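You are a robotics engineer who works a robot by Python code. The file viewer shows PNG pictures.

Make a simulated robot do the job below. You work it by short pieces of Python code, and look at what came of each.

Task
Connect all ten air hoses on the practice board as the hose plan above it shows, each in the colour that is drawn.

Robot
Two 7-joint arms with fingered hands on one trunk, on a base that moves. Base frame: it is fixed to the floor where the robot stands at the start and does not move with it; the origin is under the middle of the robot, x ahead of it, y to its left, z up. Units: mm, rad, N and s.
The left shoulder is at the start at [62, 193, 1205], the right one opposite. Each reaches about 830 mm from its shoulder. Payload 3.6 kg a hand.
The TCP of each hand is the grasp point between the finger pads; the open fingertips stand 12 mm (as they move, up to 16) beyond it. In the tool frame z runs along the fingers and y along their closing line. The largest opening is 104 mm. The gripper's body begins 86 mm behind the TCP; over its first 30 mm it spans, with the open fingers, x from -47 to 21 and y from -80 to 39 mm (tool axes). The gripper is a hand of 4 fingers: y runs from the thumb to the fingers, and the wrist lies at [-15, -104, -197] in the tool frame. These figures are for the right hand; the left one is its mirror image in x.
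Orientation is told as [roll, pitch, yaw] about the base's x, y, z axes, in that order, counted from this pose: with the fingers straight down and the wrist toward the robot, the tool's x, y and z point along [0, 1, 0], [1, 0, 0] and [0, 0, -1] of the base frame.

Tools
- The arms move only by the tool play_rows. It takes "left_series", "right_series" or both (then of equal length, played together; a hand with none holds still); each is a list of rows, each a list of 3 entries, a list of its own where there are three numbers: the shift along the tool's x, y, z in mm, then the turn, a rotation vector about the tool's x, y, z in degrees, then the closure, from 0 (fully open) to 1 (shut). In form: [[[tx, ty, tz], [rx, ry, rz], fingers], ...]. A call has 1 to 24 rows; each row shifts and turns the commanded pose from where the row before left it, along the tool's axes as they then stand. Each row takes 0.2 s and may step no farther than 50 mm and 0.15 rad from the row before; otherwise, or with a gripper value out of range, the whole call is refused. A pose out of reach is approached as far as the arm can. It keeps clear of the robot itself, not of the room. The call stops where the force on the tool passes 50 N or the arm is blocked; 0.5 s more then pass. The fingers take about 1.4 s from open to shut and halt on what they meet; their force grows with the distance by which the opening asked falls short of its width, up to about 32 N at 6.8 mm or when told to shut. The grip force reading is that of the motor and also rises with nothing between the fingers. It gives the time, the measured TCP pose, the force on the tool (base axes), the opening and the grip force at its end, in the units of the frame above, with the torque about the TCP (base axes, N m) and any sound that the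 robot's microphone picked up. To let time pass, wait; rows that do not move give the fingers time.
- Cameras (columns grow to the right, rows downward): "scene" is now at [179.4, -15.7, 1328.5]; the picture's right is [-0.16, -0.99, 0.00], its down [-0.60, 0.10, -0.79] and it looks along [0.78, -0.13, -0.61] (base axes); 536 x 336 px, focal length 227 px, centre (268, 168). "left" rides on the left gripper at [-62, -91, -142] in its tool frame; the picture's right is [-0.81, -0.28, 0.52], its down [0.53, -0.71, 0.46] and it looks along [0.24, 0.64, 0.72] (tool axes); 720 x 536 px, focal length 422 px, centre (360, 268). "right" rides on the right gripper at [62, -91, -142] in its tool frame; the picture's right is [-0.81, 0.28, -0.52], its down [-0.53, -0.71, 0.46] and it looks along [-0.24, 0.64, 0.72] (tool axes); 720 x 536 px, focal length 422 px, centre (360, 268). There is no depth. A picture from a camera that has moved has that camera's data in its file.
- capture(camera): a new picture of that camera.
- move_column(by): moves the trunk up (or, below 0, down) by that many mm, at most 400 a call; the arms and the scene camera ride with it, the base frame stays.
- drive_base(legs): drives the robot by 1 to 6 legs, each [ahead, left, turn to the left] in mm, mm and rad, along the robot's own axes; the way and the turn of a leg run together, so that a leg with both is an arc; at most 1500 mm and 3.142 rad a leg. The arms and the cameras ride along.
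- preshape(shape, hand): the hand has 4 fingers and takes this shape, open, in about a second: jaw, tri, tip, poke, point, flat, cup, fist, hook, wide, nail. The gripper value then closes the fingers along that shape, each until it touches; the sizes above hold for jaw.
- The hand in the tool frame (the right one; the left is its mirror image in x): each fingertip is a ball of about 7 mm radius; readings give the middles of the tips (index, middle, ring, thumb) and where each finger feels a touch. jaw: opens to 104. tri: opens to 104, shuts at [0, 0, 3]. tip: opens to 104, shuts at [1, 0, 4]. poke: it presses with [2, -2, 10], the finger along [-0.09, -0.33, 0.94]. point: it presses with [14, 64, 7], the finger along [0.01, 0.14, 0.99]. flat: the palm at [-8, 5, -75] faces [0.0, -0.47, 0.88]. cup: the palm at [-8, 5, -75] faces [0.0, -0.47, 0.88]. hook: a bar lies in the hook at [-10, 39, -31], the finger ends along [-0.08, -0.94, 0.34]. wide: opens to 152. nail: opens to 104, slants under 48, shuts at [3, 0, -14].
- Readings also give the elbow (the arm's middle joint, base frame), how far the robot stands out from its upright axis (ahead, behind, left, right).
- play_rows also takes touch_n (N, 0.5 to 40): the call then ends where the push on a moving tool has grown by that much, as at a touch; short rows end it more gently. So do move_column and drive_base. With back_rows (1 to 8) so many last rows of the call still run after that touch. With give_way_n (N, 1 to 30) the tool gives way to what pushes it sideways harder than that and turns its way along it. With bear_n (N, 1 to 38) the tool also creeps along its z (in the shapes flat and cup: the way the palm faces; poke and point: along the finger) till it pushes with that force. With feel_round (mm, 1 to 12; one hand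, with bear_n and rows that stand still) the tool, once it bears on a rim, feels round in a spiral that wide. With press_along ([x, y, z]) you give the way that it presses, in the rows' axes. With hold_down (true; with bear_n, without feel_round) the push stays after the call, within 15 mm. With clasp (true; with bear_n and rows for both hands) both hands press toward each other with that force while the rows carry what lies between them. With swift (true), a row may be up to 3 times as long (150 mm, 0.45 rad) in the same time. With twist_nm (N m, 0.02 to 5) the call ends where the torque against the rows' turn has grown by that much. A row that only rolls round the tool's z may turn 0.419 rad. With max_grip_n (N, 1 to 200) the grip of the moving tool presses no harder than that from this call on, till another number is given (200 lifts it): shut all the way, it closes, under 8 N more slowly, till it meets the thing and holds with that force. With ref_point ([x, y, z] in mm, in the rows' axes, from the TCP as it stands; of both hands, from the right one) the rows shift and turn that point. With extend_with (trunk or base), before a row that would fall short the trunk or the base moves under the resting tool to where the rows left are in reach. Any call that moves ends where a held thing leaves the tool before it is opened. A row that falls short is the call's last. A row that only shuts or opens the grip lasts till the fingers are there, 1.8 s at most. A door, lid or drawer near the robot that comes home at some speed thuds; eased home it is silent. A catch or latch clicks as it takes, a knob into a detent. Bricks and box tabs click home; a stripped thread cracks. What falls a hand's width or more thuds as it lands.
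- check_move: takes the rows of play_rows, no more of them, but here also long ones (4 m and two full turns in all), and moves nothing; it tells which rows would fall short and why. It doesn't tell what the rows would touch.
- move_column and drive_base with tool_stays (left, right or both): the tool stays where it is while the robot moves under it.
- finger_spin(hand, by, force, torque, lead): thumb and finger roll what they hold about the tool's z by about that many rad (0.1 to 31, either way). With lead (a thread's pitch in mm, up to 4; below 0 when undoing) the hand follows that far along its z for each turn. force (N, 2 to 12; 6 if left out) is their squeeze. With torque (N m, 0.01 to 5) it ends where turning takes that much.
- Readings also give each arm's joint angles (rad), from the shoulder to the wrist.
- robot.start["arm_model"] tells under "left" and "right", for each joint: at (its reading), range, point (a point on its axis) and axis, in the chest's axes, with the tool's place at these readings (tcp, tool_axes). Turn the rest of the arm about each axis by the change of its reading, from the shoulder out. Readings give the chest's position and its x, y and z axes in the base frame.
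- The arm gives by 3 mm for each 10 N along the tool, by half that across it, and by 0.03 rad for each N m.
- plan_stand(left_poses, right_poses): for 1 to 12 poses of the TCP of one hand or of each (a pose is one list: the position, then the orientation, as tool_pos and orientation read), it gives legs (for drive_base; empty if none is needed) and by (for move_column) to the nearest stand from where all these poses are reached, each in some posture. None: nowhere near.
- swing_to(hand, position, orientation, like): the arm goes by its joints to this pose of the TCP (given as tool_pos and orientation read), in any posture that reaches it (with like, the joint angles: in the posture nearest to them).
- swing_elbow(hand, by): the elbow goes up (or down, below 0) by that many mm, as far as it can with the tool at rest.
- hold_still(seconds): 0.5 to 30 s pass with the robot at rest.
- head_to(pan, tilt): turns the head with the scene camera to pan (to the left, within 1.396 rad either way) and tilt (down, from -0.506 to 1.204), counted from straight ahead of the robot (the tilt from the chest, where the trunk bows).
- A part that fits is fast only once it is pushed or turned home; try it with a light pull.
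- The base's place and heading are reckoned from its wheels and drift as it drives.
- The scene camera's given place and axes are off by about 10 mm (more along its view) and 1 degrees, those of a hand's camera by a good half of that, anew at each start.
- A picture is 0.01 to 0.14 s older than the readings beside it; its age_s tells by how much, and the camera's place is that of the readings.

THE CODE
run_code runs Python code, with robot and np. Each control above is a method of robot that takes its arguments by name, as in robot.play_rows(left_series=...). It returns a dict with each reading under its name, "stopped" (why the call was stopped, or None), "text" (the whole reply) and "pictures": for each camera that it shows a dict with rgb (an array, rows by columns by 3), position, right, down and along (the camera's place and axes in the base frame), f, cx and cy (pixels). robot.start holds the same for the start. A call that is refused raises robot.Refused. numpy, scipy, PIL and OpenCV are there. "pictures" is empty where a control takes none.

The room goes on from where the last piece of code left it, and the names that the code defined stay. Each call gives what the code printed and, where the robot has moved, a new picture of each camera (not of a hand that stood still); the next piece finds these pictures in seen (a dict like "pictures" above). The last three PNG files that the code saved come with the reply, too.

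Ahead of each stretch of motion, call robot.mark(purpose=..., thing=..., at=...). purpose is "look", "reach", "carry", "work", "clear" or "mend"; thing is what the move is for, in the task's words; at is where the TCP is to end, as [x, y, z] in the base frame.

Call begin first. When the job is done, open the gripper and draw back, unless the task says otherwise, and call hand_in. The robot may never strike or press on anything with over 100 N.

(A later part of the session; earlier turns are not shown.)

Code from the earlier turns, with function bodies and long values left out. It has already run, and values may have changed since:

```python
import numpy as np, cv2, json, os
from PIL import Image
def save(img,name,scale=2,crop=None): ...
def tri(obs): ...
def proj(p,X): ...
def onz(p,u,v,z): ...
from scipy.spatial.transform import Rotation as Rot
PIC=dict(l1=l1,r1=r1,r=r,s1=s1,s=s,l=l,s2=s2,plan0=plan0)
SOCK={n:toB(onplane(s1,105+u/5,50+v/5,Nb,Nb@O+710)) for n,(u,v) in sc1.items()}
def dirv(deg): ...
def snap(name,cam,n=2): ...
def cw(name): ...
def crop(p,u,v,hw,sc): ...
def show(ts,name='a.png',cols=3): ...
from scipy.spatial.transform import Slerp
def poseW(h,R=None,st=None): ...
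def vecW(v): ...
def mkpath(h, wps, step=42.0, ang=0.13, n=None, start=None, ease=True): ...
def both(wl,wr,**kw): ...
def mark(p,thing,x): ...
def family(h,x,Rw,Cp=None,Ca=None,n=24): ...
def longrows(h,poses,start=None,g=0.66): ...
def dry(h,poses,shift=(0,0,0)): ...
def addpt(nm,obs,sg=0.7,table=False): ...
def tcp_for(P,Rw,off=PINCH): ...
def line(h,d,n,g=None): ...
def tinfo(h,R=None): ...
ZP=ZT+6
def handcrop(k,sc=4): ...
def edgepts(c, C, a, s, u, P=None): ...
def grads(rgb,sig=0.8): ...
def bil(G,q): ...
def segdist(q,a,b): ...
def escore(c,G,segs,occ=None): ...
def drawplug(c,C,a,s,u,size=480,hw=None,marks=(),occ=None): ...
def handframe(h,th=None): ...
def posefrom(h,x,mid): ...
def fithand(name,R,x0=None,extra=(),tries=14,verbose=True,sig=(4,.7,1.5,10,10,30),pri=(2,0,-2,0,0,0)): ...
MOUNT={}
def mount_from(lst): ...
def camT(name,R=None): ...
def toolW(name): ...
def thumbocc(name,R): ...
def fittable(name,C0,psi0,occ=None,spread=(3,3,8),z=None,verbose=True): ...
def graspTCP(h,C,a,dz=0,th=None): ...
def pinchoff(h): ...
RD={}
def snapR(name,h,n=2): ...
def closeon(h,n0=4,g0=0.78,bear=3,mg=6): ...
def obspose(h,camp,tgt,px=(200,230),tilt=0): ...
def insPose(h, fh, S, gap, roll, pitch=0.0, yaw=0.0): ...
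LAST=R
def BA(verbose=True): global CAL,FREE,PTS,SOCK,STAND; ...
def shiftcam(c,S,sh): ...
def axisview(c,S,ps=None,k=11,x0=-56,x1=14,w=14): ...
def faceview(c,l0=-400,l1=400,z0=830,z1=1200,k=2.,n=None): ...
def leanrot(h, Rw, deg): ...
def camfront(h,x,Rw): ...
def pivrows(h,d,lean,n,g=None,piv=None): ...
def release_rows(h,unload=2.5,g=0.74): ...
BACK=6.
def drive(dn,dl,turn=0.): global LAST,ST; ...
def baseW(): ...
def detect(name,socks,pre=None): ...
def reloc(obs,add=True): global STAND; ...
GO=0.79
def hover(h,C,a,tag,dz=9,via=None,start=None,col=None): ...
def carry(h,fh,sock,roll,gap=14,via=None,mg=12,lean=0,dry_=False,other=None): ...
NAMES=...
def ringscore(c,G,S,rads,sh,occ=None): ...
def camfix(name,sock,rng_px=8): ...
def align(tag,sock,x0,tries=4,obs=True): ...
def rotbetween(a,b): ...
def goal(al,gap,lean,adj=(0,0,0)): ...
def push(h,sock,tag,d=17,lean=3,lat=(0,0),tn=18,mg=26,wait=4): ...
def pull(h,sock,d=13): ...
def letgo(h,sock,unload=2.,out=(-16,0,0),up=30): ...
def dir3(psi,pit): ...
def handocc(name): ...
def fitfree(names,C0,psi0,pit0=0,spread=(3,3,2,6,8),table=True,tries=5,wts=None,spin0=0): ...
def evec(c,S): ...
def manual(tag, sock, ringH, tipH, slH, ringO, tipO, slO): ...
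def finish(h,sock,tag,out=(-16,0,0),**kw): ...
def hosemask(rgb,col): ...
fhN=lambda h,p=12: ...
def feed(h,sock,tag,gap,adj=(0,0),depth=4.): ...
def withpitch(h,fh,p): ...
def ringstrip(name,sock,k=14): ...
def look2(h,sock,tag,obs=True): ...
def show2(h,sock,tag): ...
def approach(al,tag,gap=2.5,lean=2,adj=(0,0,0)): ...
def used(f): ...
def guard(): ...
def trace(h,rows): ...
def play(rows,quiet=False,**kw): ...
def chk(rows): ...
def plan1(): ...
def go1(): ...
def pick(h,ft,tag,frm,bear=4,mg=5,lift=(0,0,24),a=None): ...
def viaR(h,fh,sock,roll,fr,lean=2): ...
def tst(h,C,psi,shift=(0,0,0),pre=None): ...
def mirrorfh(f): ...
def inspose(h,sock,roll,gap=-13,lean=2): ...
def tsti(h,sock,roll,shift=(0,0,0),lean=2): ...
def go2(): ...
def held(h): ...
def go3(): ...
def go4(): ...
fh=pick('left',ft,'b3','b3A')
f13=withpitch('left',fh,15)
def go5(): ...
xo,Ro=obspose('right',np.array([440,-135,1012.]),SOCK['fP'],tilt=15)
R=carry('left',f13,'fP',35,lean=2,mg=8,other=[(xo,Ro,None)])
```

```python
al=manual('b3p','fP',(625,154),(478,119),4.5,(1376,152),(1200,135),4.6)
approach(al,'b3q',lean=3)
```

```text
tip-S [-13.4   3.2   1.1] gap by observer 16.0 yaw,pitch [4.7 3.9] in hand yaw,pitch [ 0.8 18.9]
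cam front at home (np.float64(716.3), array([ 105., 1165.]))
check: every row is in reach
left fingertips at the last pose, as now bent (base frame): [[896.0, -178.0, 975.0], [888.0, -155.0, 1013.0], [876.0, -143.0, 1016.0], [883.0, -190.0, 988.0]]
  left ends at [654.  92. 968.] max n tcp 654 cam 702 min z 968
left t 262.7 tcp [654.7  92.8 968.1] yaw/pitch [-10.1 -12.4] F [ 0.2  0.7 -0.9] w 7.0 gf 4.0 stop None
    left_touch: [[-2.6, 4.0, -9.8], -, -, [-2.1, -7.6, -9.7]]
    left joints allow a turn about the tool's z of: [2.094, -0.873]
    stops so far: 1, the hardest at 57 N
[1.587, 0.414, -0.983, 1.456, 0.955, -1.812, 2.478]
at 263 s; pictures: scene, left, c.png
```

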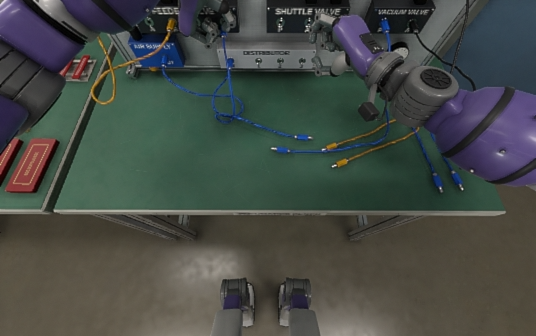

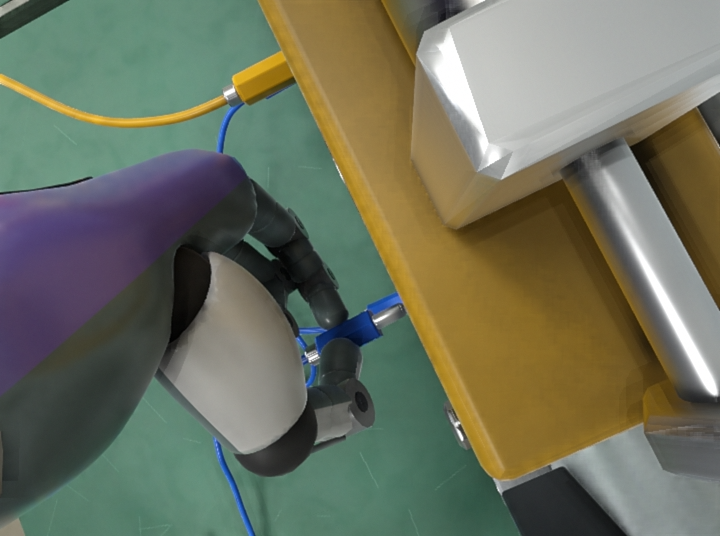

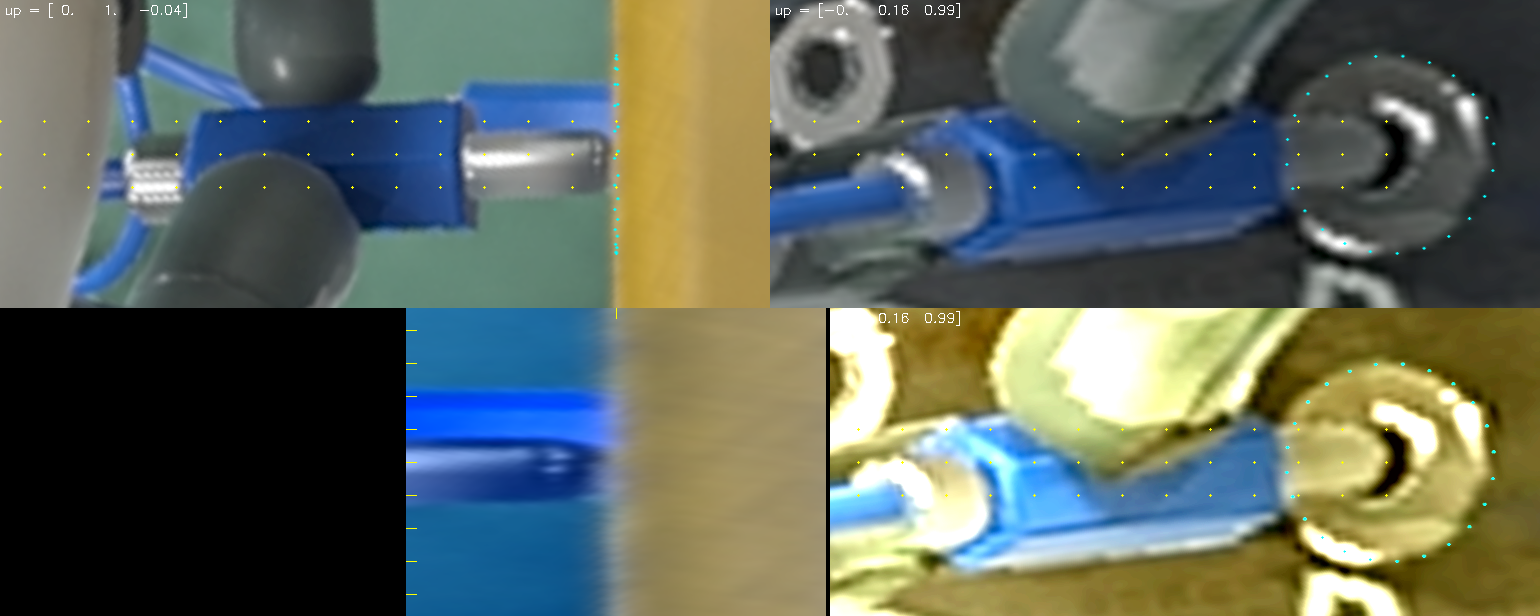

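```python
ims=feed('left','fP','b3r',1.8,(0,-.3))
```

```text
left t 264.1 tcp [658.4  92.  967.9] yaw/pitch [-10.  -12.3] F [-2.   0.2 -0.9] w 7.0 gf 3.9 stop None
    left_touch: [[-1.7, 4.3, -10.1], -, -, [-1.1, -7.2, -10.7]]
    left joints allow a turn about the tool's z of: [2.094, -1.047]
    stops so far: 1, the hardest at 57 N
  tips W [659.4 108.5 973.9] [657.8  92.  987.4] tool [-3.8, 10.1, -13.9] [-3.0, -11.2, -15.7] M [ 0.01 -0.02 -0.02]
at 264 s; pictures: scene, left, a.png
```

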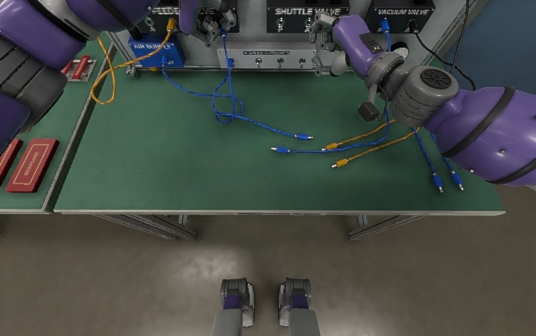

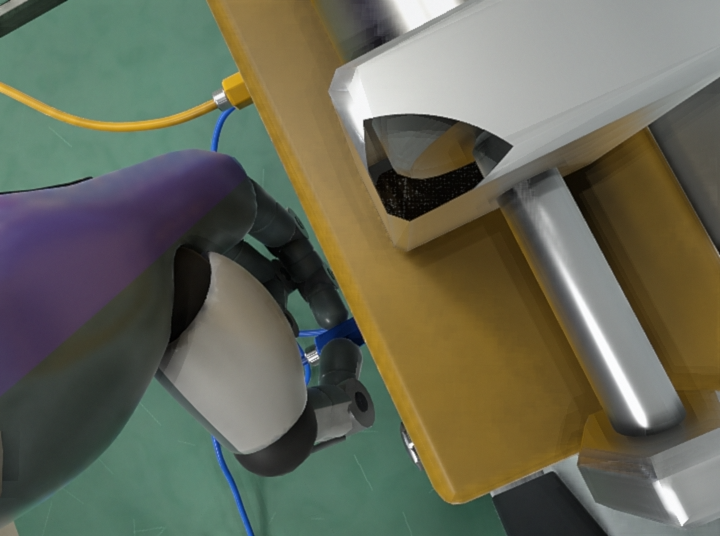

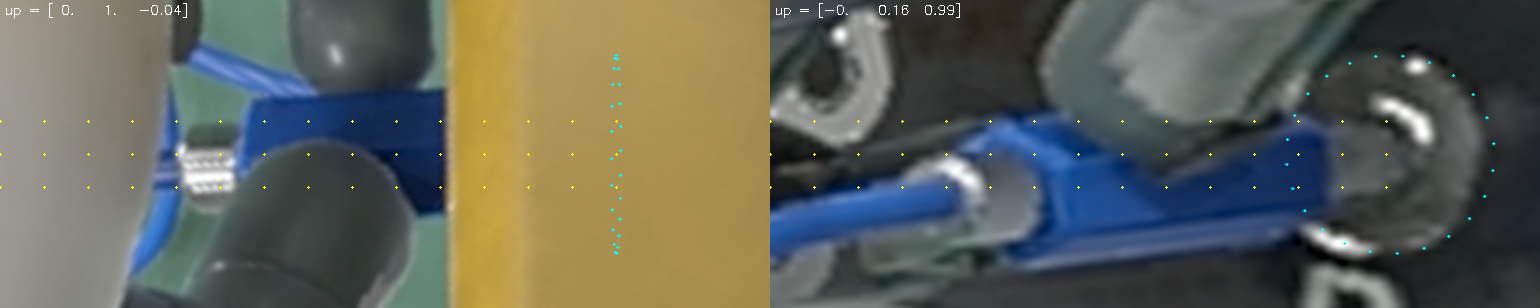

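```python
w=finish('left','fP','b3s',out=(-30,0,0),lat=(.4,.7),lean=5)
if w is not None:
    play({'left':mkpath('left',[w])});snap('s19','scene',6);snapR('l32','left',3);save(PIC['s19']['rgb'],'b.png',4,(130,20,420,210))
```

```text
left t 267.7 tcp [672.7  93.  969.7] yaw/pitch [-6.9 -8.8] F [-13.9   2.5  -1.1] w 4.5 gf 26.1 stop None
    left_touch: [[-0.2, 4.1, -9.8], -, -, [-1.7, -6.8, -8.4]]
    left joints allow a turn about the tool's z of: [4.014, -1.222]
    heard: snap
    stops so far: 1, the hardest at 57 N
  tips W [672.7 107.9 977.2] [669.4  92.1 988.6] tool [-4.2, 7.9, -14.1] [-1.3, -11.6, -15.3] M [-0.01 -0.08  0.09]
left t 269.0 tcp [669.   93.7 969.8] yaw/pitch [-7.1 -8.5] F [ 7.  -0.5  0. ] w 4.0 gf 25.8 stop None
    left_touch: [[-3.0, 3.8, -9.2], -, -, [-5.1, -6.7, -8.6]]
    left joints allow a turn about the tool's z of: [6.283, -0.873]
    stops so far: 1, the hardest at 57 N
  hand moved [-3.7  0.6  0.1]
left t 270.7 tcp [644.7 113.2 995.4] yaw/pitch [-7.  -8.2] F [ 0.9 -0.1  0.6] w 26.5 gf 0.2 stop None
    left joints allow a turn about the tool's z of: [6.283, -0.698]
    stops so far: 1, the hardest at 57 N
at 271 s; pictures: scene, left, a.png, b.png
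```

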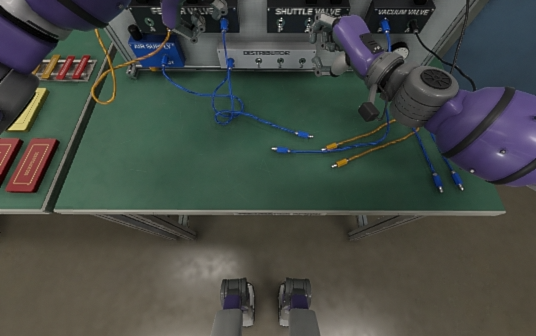

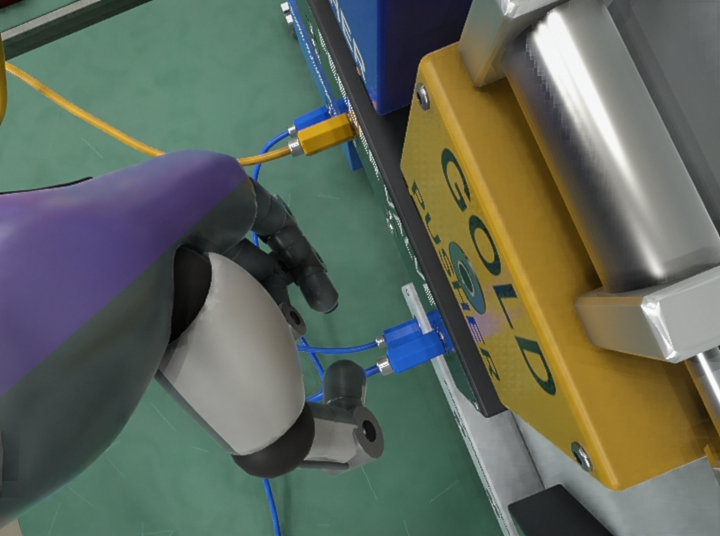

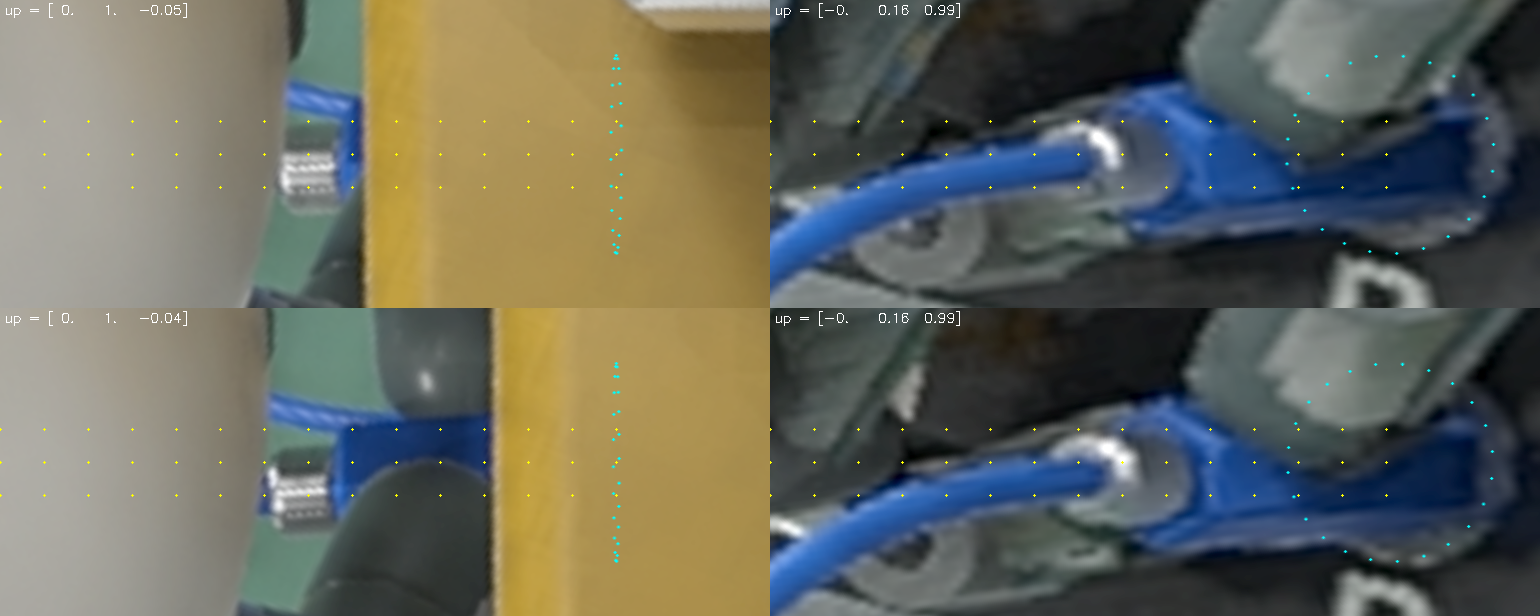

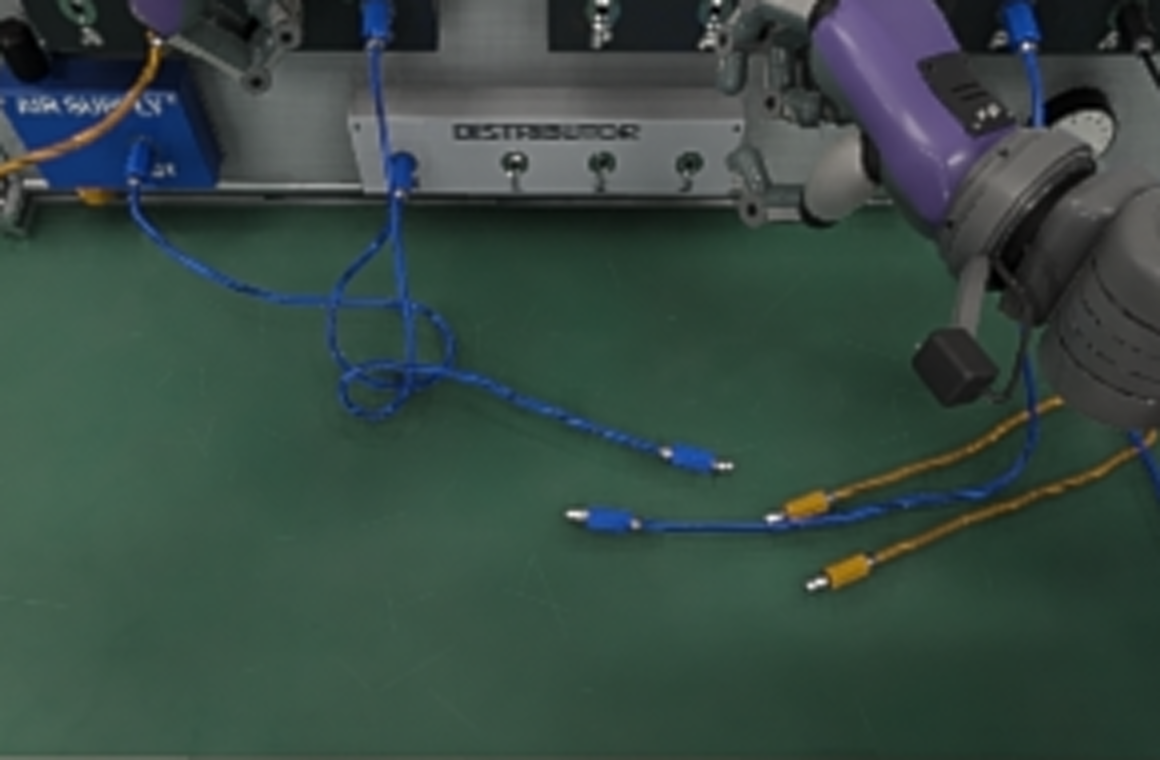

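```python
c=cw('b3ro');im=crop(c,130,170,120,4.5).copy();xw,Rw=toolW('b3rh');print(xw)
def dot(P,col,t=None):
    u,v=(proj(c,P)-[10,50])*4.5;cv2.circle(im,(int(u),int(v)),2,col,-1)
    if t:cv2.putText(im,t,(int(u)+3,int(v)),0,.4,col)
for dl in range(0,121,20):
    for dz in range(-20,101,20): dot([648,99.2+dl,980+dz],(255,255,0),f'{dl},{dz}')
for a in np.linspace(0,6.28,20):
    dot([661,99.2+70+6.8*np.cos(a),980+6.8*np.sin(a)],(255,0,0));dot([648,99.2+70+2.5*np.cos(a),980+2.5*np.sin(a)],(0,255,0))
Image.fromarray(im).save('a.png')
```

```text
[660.79  94.79 967.76]
at 271 s; pictures: a.png
```

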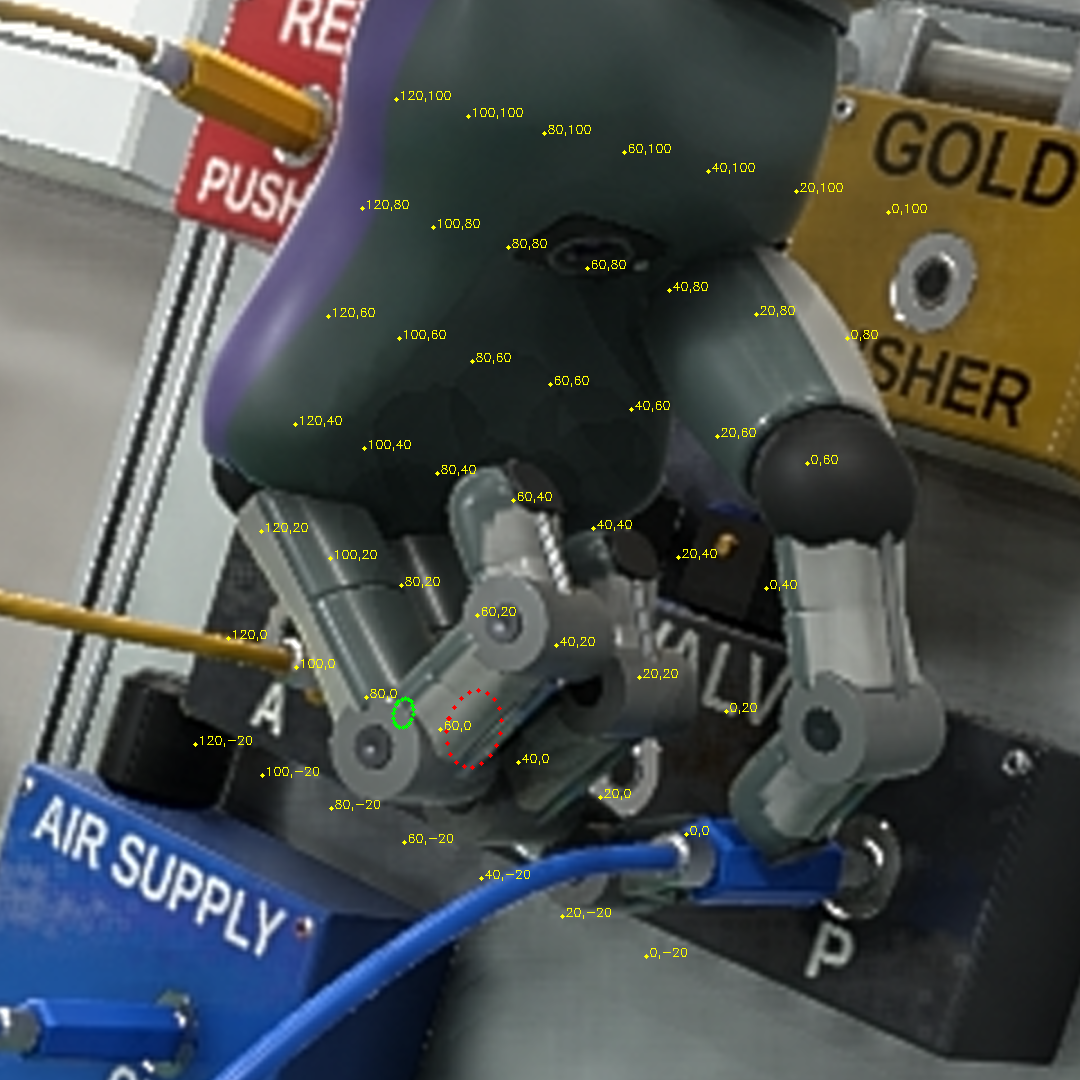

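```python
BOX=[(88,160,1054,1110),(178,251,1054,1110),(269,341,1054,1110),(-212,28,1055,1110),(-367,-275,1054,1110),(69,290,956,1013),(-163,10,956,1013),(-332,-211,956,1013),(-113,131,858,913),(215,305,855,935)]
BOX=[(685.8,)+b for b in BOX]+[(689,l-14,l+14,1013,1038) for l in (259.5,209.6,159.3,-81.5,-131.4,-301.7)]+[(690,-212,28,1110,1135),(690,88,341,1110,1131),(718,-500,500,800,1600)]
_g=np.array([[a,b,c_] for a in np.linspace(-12,12,5) for b in np.linspace(-11,11,5) for c_ in np.linspace(-32,-10,5)]+[[0,0,0],[0,0,-5]])
def camclear(h,x,Rw):
    Rc=Rw@MOUNT[h][0];V=x+Rw@MOUNT[h][1]+_g@Rc.T;best=1e9
    for n0,l0,l1,z0,z1 in BOX:
        d=np.c_[n0-V[:,0],np.maximum(l0-V[:,1],V[:,1]-l1),np.maximum(z0-V[:,2],V[:,2]-z1)]
        s=np.where(d.max(1)>0,np.linalg.norm(np.maximum(d,0),axis=1),d.max(1));best=min(best,s.min())
    return round(float(best),1)
c=cw('b3po');im=cv2.resize(c['rgb'],None,fx=2,fy=2,interpolation=cv2.INTER_CUBIC)
for n0,l0,l1,z0,z1 in BOX[:-1]:
    P=np.array([proj(c,[n0,a,b])*2+.5 for a,b in ((l0,z0),(l1,z0),(l1,z1),(l0,z1))])
    if np.abs(P).max()<4000: cv2.polylines(im,[P.astype(np.int32)],True,(255,0,0),1)
Image.fromarray(im).save('a.png')
for h_,s_ in (('left','d1'),('right','d2'),('right','d3')):
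    print(h_,s_,'lean 2,5,8,11,14')
    for r in range(-15,45,5): print('  roll',r,[camclear(h_,*inspose(h_,s_,r,lean=L)) for L in (2,5,8,11,14)])
for r in (0,10,20): tsti('left','d1',r,lean=10)
```

```text
left d1 lean 2,5,8,11,14
  roll -15 [-15.6, -10.2, -5.4, 1.9, 9.9]
  roll -10 [-10.1, -6.4, -2.9, 3.6, 10.5]
  roll -5 [-10.7, -9.0, -2.9, 5.1, 13.1]
  roll 0 [-10.4, -4.9, -0.9, 4.3, 12.9]
  roll 5 [-9.6, -8.0, -5.4, 3.1, 11.8]
  roll 10 [-15.0, -13.8, -5.6, 2.6, 10.7]
  roll 15 [-19.2, -14.3, -5.8, 2.2, 10.1]
  roll 20 [-23.2, -14.3, -5.9, 1.9, 9.9]
  roll 25 [-22.0, -14.3, -5.9, 1.9, 9.9]
  roll 30 [-16.6, -10.3, -4.5, 1.9, 9.9]
  roll 35 [-7.3, -6.2, -0.6, 6.7, 13.3]
  roll 40 [9.0, 9.9, 9.7, 12.5, 17.8]
right d2 lean 2,5,8,11,14
  roll -15 [-15.6, -10.2, -5.4, 1.9, 9.9]
  roll -10 [-10.1, -6.4, -2.4, 3.6, 10.5]
  roll -5 [0.6, 0.5, 1.3, 7.5, 14.0]
  roll 0 [6.0, 6.6, 7.0, 9.1, 15.8]
  roll 5 [8.8, 8.8, 9.3, 14.0, 20.9]
  roll 10 [0.7, 4.1, 7.9, 10.5, 14.8]
  roll 15 [-6.8, -5.6, -4.0, 2.2, 10.1]
  roll 20 [-17.5, -14.3, -5.9, 1.9, 9.9]
  roll 25 [-23.2, -14.3, -5.9, 1.9, 9.9]
  roll 30 [-23.2, -14.3, -6.0, 1.9, 9.9]
  roll 35 [-23.2, -14.3, -5.9, 1.9, 9.9]
  roll 40 [-23.2, -14.3, -5.9, 1.9, 9.9]
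right d3 lean 2,5,8,11,14
  roll -15 [-6.8, -6.2, -0.8, 6.1, 14.2]
  roll -10 [5.9, 5.8, 5.9, 11.4, 19.0]
  roll -5 [5.8, 8.9, 12.8, 16.1, 20.5]
  roll 0 [-3.2, -1.1, 0.8, 4.3, 12.9]
  roll 5 [-9.6, -8.0, -5.4, 3.1, 11.8]
  roll 10 [-15.0, -13.8, -5.6, 2.6, 10.7]
  roll 15 [-19.2, -14.3, -5.8, 2.2, 10.1]
  roll 20 [-23.2, -14.3, -5.9, 1.9, 9.9]
  roll 25 [-23.2, -14.3, -5.9, 1.9, 9.9]
  roll 30 [-23.2, -14.3, -6.0, 1.9, 9.9]
  roll 35 [-23.2, -14.3, -5.9, 1.9, 9.9]
  roll 40 [-23.2, -14.3, -5.9, 1.9, 9.9]
left d1 0 (0, 0, 0) (np.float64(686.6), array([ -73., 1039.])) wrist [ 580.  -72. 1044.] left hand would fall short: row 1, 2 (row 1: joint 6, 7 at its end (1 is at the shoulder); short by 5.0 mm and 0.017 rad; the last pose is in reach with the tru
left d1 10 (0, 0, 0) (np.float64(686.6), array([ -44., 1055.])) wrist [ 580.  -43. 1059.] every row is in reach
left d1 20 (0, 0, 0) (np.float64(686.6), array([ -13., 1065.])) wrist [ 580.  -11. 1069.] every row is in reach
at 271 s; pictures: scene, a.png
```

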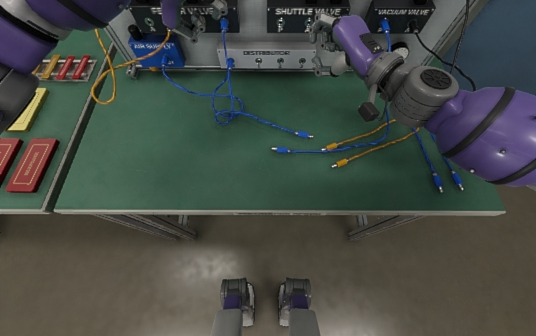

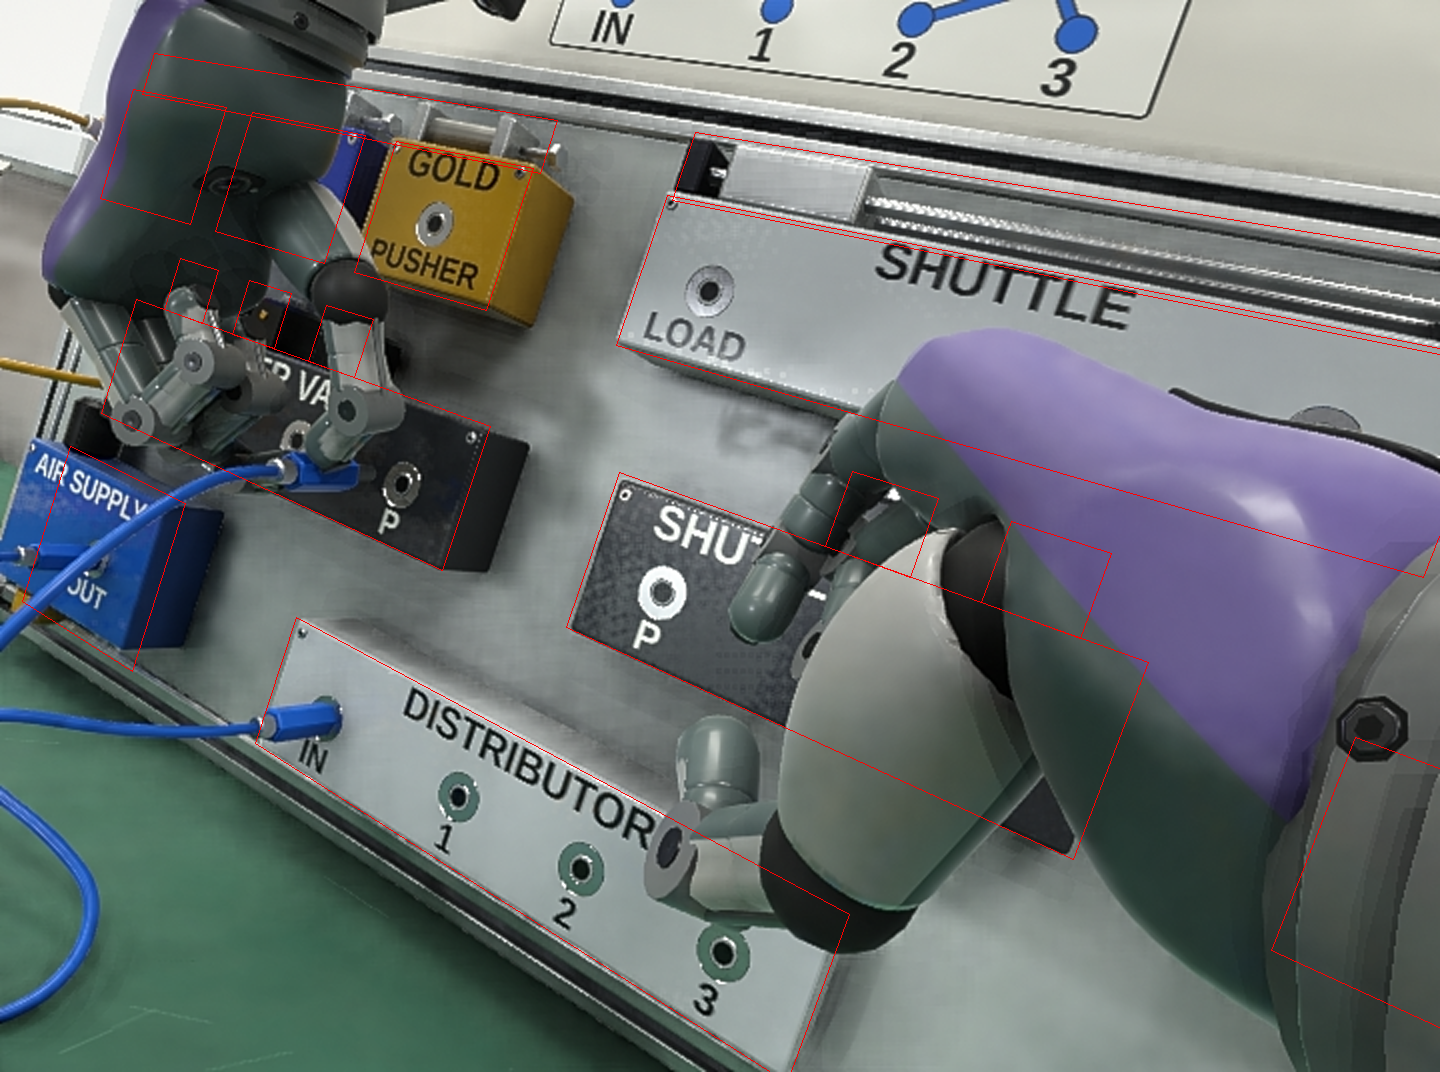

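```python
c=cw('s19');C1=onz(c,130+693/4,20+459/4,ZP);print(C1)
xo,Ro=obspose('right',np.array([285,-265,932.]),SOCK['d1'],tilt=15);print(xo,xo+Ro@[-15,-104,-197],xo+Ro@[0,-55,-35])
def hover2(h,C,a,tag,via,other,dz=9,go=True,**kw):
    xg,Rg=graspTCP(h,C,a,dz);p,Q=poseW(h);sl=Slerp([0,1],Rot.from_matrix([Q,Rg]))
    wp=[(v[0],sl(v[1]).as_matrix(),GO) for v in via]+[(xg+[0,0,16],Rg,GO),(xg,Rg,GO)]
    if other is None: rows={h:mkpath(h,wp,step=36)}
    else: rows=both(wp,other,step=36) if h=='left' else both(other,wp,step=36)
    if 'every row' not in chk(rows) or not go: return None
    mark('reach',kw.get('thing','plug of a hose'),xg-[0,0,dz-1])
    R=play(rows);snapR(tag,h)
    ft=fittable(tag,C,np.degrees(np.arctan2(a[1],a[0])),thumbocc(tag,R),spread=(3.5,3.5,5));show([ft['img']]);return ft
oth=[((470,-170,1000),Slerp([0,1],Rot.from_matrix([poseW('right')[1],Ro]))(.6).as_matrix(),None),(xo,Ro,None)]
hover2('left',C1,dirv(-102),'b4A',[((600,85,1020),.12),((520,-30,950),.8)],oth,go=False)
```

```text
[502.45 -80.39 826.8 ]
[ 456.8  -232.22  890.78] [ 280.35 -360.12  939.32] [ 399.64 -258.5   873.66]
check: every row is in reach
left fingertips at the last pose, as now bent (base frame): [[673.0, -225.0, 836.0], [680.0, -190.0, 861.0], [693.0, -178.0, 860.0], [650.0, -190.0, 837.0]]
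right fingertips at the last pose, as now bent (base frame): [[518.0, -291.0, 914.0], [477.0, -293.0, 918.0], [465.0, -306.0, 916.0], [495.0, -278.0, 888.0]]
  left ends at [504. -79. 824.] max n tcp 629 cam 657 min z 824
  right ends at [ 457. -232.  891.] max n tcp 593 cam 422 min z 891
at 271 s; pictures: scene
```

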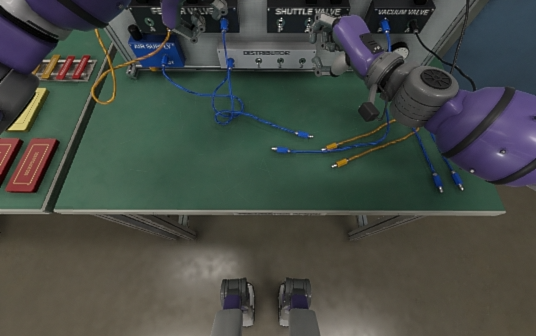

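```python
xo,Ro=obspose('right',np.array([272,-248,934.]),SOCK['d1'],tilt=15)
oth=[((460,-160,1000),Slerp([0,1],Rot.from_matrix([poseW('right')[1],Ro]))(.6).as_matrix(),None),(xo,Ro,None)]
ft=hover2('left',C1,dirv(-102),'b4A',[((600,85,1022),.12),((520,-30,955),.8)],oth,thing='second plug of the blue hose')
```

```text
check: every row is in reach
left fingertips at the last pose, as now bent (base frame): [[672.0, -224.0, 836.0], [680.0, -190.0, 861.0], [693.0, -178.0, 860.0], [650.0, -190.0, 837.0]]
right fingertips at the last pose, as now bent (base frame): [[516.0, -276.0, 915.0], [475.0, -276.0, 919.0], [462.0, -289.0, 917.0], [493.0, -262.0, 889.0]]
  left ends at [504. -79. 824.] max n tcp 629 cam 656 min z 824
  right ends at [ 445. -223.  892.] max n tcp 592 cam 422 min z 892
left t 274.5 tcp [505.4 -79.7 823.1] yaw/pitch [-102.2    0. ] F [-0.1 -0.4  0. ] w 22.5 gf 0.1 stop None
    left joints allow a turn about the tool's z of: [6.109, -2.443]
    right joints allow a turn about the tool's z of: [1.222, -0.349]
    stops so far: 1, the hardest at 57 N
right t 274.5 tcp [ 445.7 -223.3  892.9] yaw/pitch [95.5 -5. ] F [ 0.8 -0.4 -0.2] w 21.3 gf 0.2 stop None
    left joints allow a turn about the tool's z of: [6.109, -2.443]
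    right joints allow a turn about the tool's z of: [1.222, -0.349]
    stops so far: 1, the hardest at 57 N
b4A plug [502.9 -79.3 826.8] psi -106.3 spin 3 score [-618, -618, -617, -617, -617]
at 274 s; pictures: scene, right, left, a.png
```

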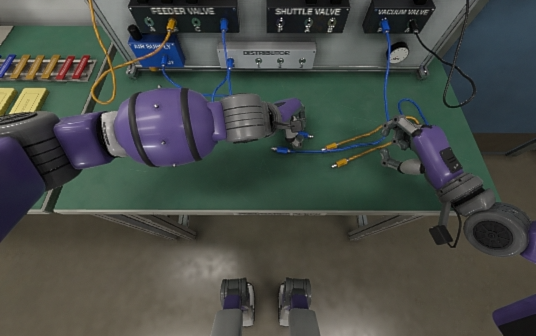

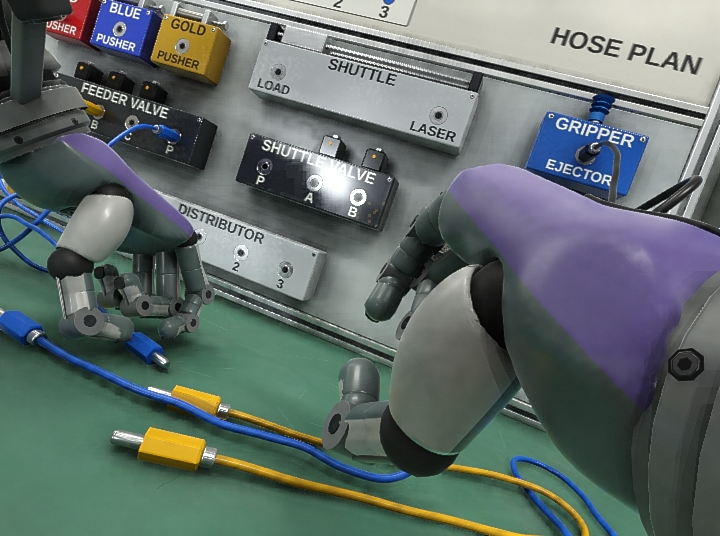

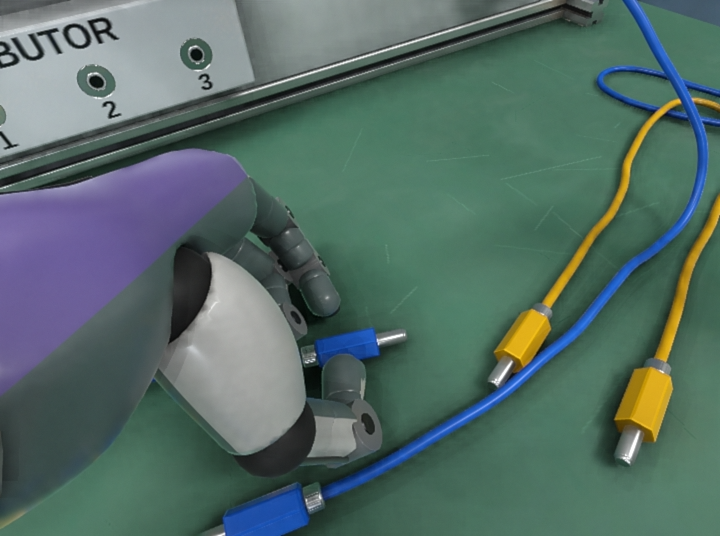

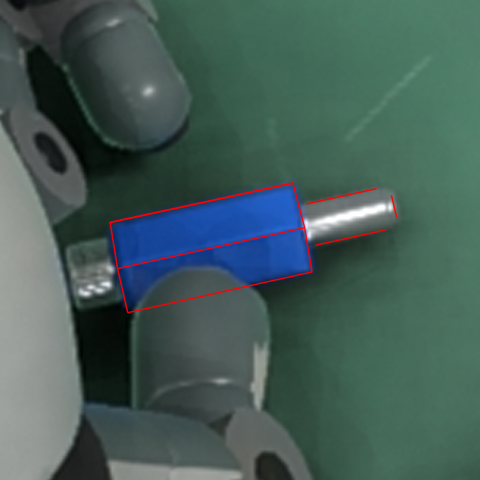

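```python
snapR('b4Ao','right',2)
print(tri([(cw('b4A'),368,425),(cw('b4Ao'),90,321)]));tinfo('left')
show([crop(cw('b4Ao'),125,320,75,5)])
```

```text
(array([463.86, -69.05, 844.23]), [0.2, 0.2])
  tips W [524.6 -80.  837. ] [488.2 -70.8 837.5] tool [-3.2, 18.8, -14.1] [-2.3, -18.8, -15.1] M [-0.02 -0.01 -0.01]
at 274 s; pictures: a.png
```

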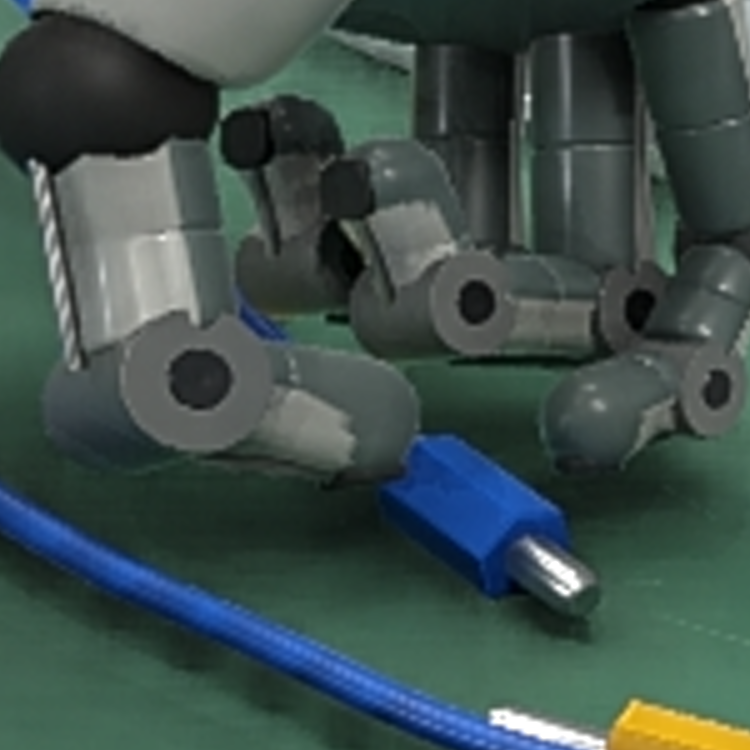

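```python
def pick(h,ft,tag,frm,bear=4,mg=5,lift=(0,0,24),a=None,side=0):
    a=ft['a'] if a is None else a
    xg,Rg=graspTCP(h,ft['C']-ft['a']*BACK+a*BACK,a,1.0)
    wp=([(xg+Rg[:,1]*side+[0,0,1],Rg,GO)] if side else [])+[(xg,Rg,GO)]
    play({h:mkpath(h,wp,start=toolW(frm),n=3 if side else 2,ease=False)},quiet=True)
    closeon(h,4,GO,bear,mg);snapR(tag+'c',h)
    R=play({h:line(h,lift,3)});tinfo(h);snapR(tag+'l',h)
    out=[fithand(k,RD[k],pri=(6,0,-3,0,p,0),sig=(4,.6,1.5,1.5,10,30),tries=4,verbose=False) for k,p in ((tag+'c',0),(tag+'l',4))]
    for o in out: print('along,left,up,yaw,pitch,spin',o['x'].round(1))
    show([o['img'] for o in out]);return out[1]
fh=pick('left',ft,'b4','b4A',side=3.2)
```

```text
left t 277.2 tcp [504.1 -77.6 815. ] yaw/pitch [-106.1    0.1] F [-0.1 -0.1  4.7] w 8.9 gf 3.9 stop None
    left_touch: [[-0.2, 8.9, -8.6], -, -, [-0.6, -11.8, -9.1]]
    left joints allow a turn about the tool's z of: [5.934, -2.618]
    stops so far: 1, the hardest at 57 N
  tips W [514.7 -77.6 827.5] [490.2 -69.5 830.3] tool [-3.3, 10.2, -12.4] [-3.8, -15.6, -15.3] M [ 0.05  0.03 -0.02]
left t 278.3 tcp [502.9 -77.5 837.6] yaw/pitch [-106.2    0. ] F [ 0.3 -0.1 -0.1] w 6.1 gf 2.9 stop None
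    left_touch: [[-3.7, 4.4, -10.3], -, -, [-2.9, -7.9, -9.5]]
    left joints allow a turn about the tool's z of: [6.109, -2.443]
    stops so far: 1, the hardest at 57 N
  tips W [512.6 -78.  850.8] [492.8 -69.8 851.9] tool [-4.2, 9.4, -12.7] [-2.6, -11.9, -14.8] M [-0.01 -0.02 -0.02]
along,left,up,yaw,pitch,spin [ 5.3 -0.4 -2.  -2.6 -0.3  4. ]
along,left,up,yaw,pitch,spin [ 5.3 -0.9 -4.9 -0.3  3.7  3.7]
at 278 s; pictures: scene, left, a.png
```

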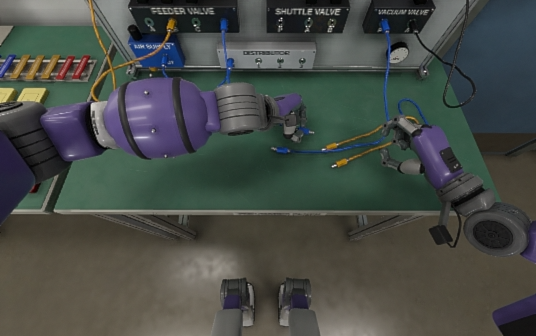

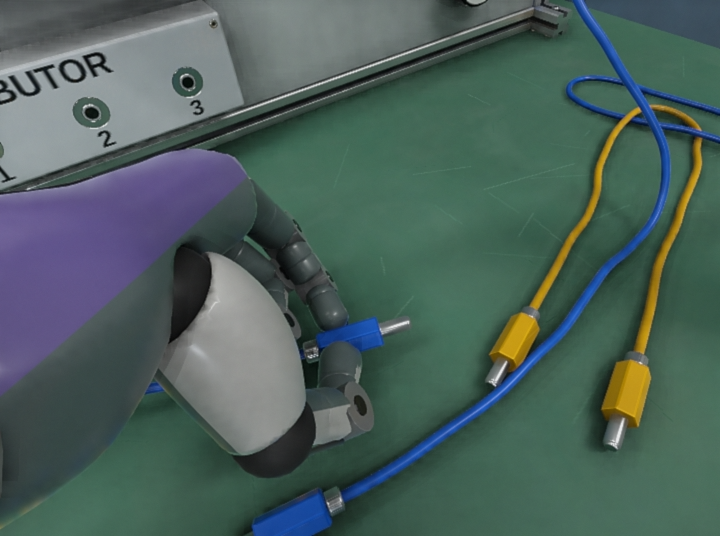

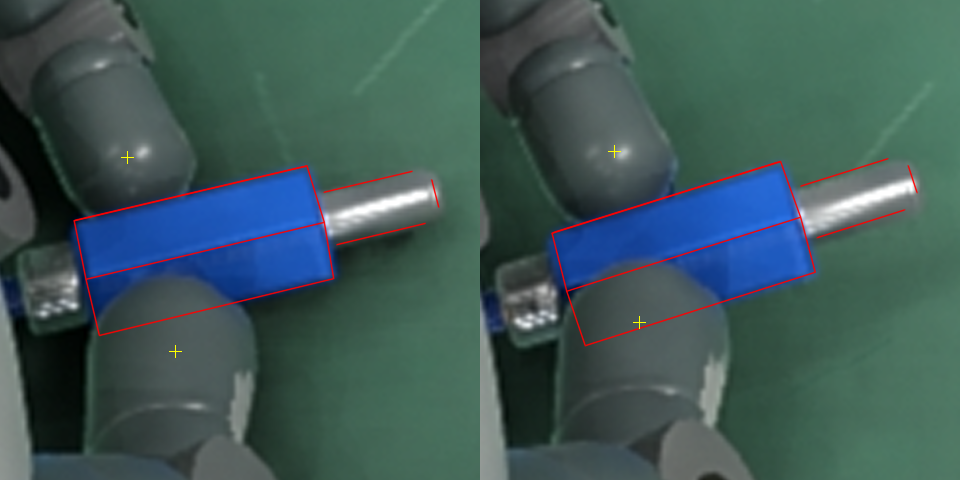

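```python
f13=withpitch('left',fh,12);Qs=viaR('left',f13,'d1',20,[.45,.9],lean=5.5)
R=carry('left',f13,'d1',20,via=[((548,-55,885),Qs[0],1.),((592,0,885),Qs[1],1.)],lean=5.5,mg=6)
if R is not None: show2('left','d1','b4p');print(camclear('left',*poseW('left')))
```

```text
cam front at home (np.float64(690.3), array([ -12., 1068.]))
check: every row is in reach
left fingertips at the last pose, as now bent (base frame): [[840.0, -220.0, 881.0], [821.0, -202.0, 917.0], [806.0, -191.0, 918.0], [825.0, -233.0, 889.0]]
  left ends at [644.  27. 872.] max n tcp 644 cam 664 min z 842
left t 282.5 tcp [644.5  26.5 871.6] yaw/pitch [-2.2 -6. ] F [ 0.2 -0.2 -0.5] w 6.0 gf 3.2 stop None
    left_touch: [[-3.7, 3.8, -9.9], -, -, [-3.8, -7.5, -7.8]]
    left joints allow a turn about the tool's z of: [6.283, -1.222]
    stops so far: 1, the hardest at 57 N
  tips W [643.6  40.  882.2] [641.5  20.3 889.5] tool [-4.5, 9.1, -13.8] [-2.6, -11.9, -14.8] M [ 0.01 -0.01 -0.01]
[1.346, 0.091, -0.995, 1.342, 0.337, -1.871, 2.578]
21.3
at 283 s; pictures: scene, left, c.png
```

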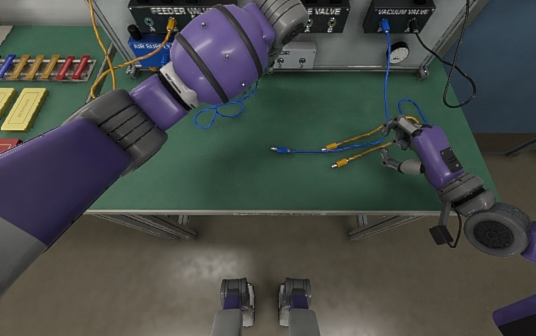

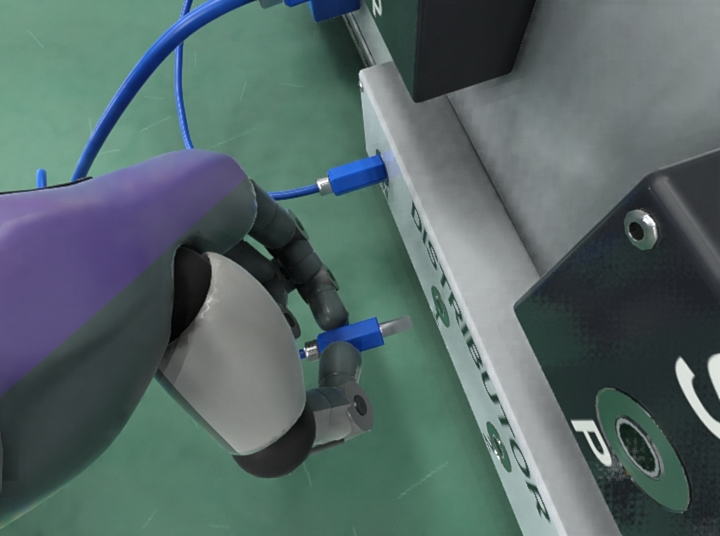

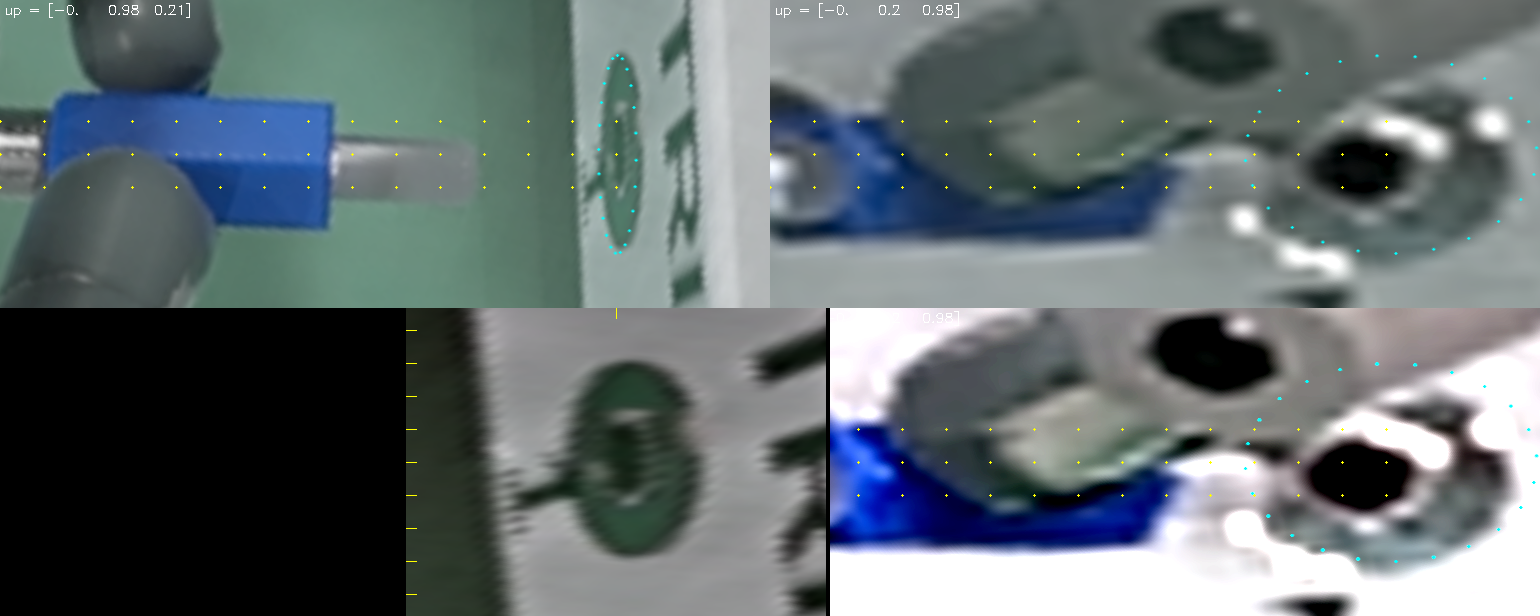

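```python
al=manual('b4p','d1',(621,150),(474,175),-2.0,(1362,167),(1230,178),-1.2)
for L in (0,1,2,3):
    xA,RA=goal(al,2.5,L);print(L,camclear('left',xA,RA),camclear('left',xA+[15.5,0,0],RA))
approach(al,'b4q',lean=2)
```

```text
tip-S [-13.4  -2.2  -0.6] gap by observer 12.0 yaw,pitch [-1.9 -0.9] in hand yaw,pitch [-1.6  4.8]
0 13.0 -2.5
1 15.8 0.3
2 18.5 3.0
3 21.2 5.7
cam front at home (np.float64(682.8), array([ -12., 1067.]))
check: every row is in reach
left fingertips at the last pose, as now bent (base frame): [[848.0, -226.0, 881.0], [827.0, -209.0, 915.0], [812.0, -198.0, 915.0], [833.0, -240.0, 889.0]]
  left ends at [656.  27. 871.] max n tcp 656 cam 668 min z 871
left t 283.8 tcp [656.9  27.9 871.1] yaw/pitch [ 0.6 -3.4] F [-0.6 -0.1 -0.9] w 6.0 gf 2.7 stop None
    left_touch: [[-4.6, 4.5, -9.1], -, -, [-4.7, -7.2, -8.9]]
    left joints allow a turn about the tool's z of: [6.283, -1.222]
    stops so far: 1, the hardest at 57 N
[1.349, 0.073, -0.998, 1.297, 0.295, -1.836, 2.618]
at 284 s; pictures: scene, left, c.png
```

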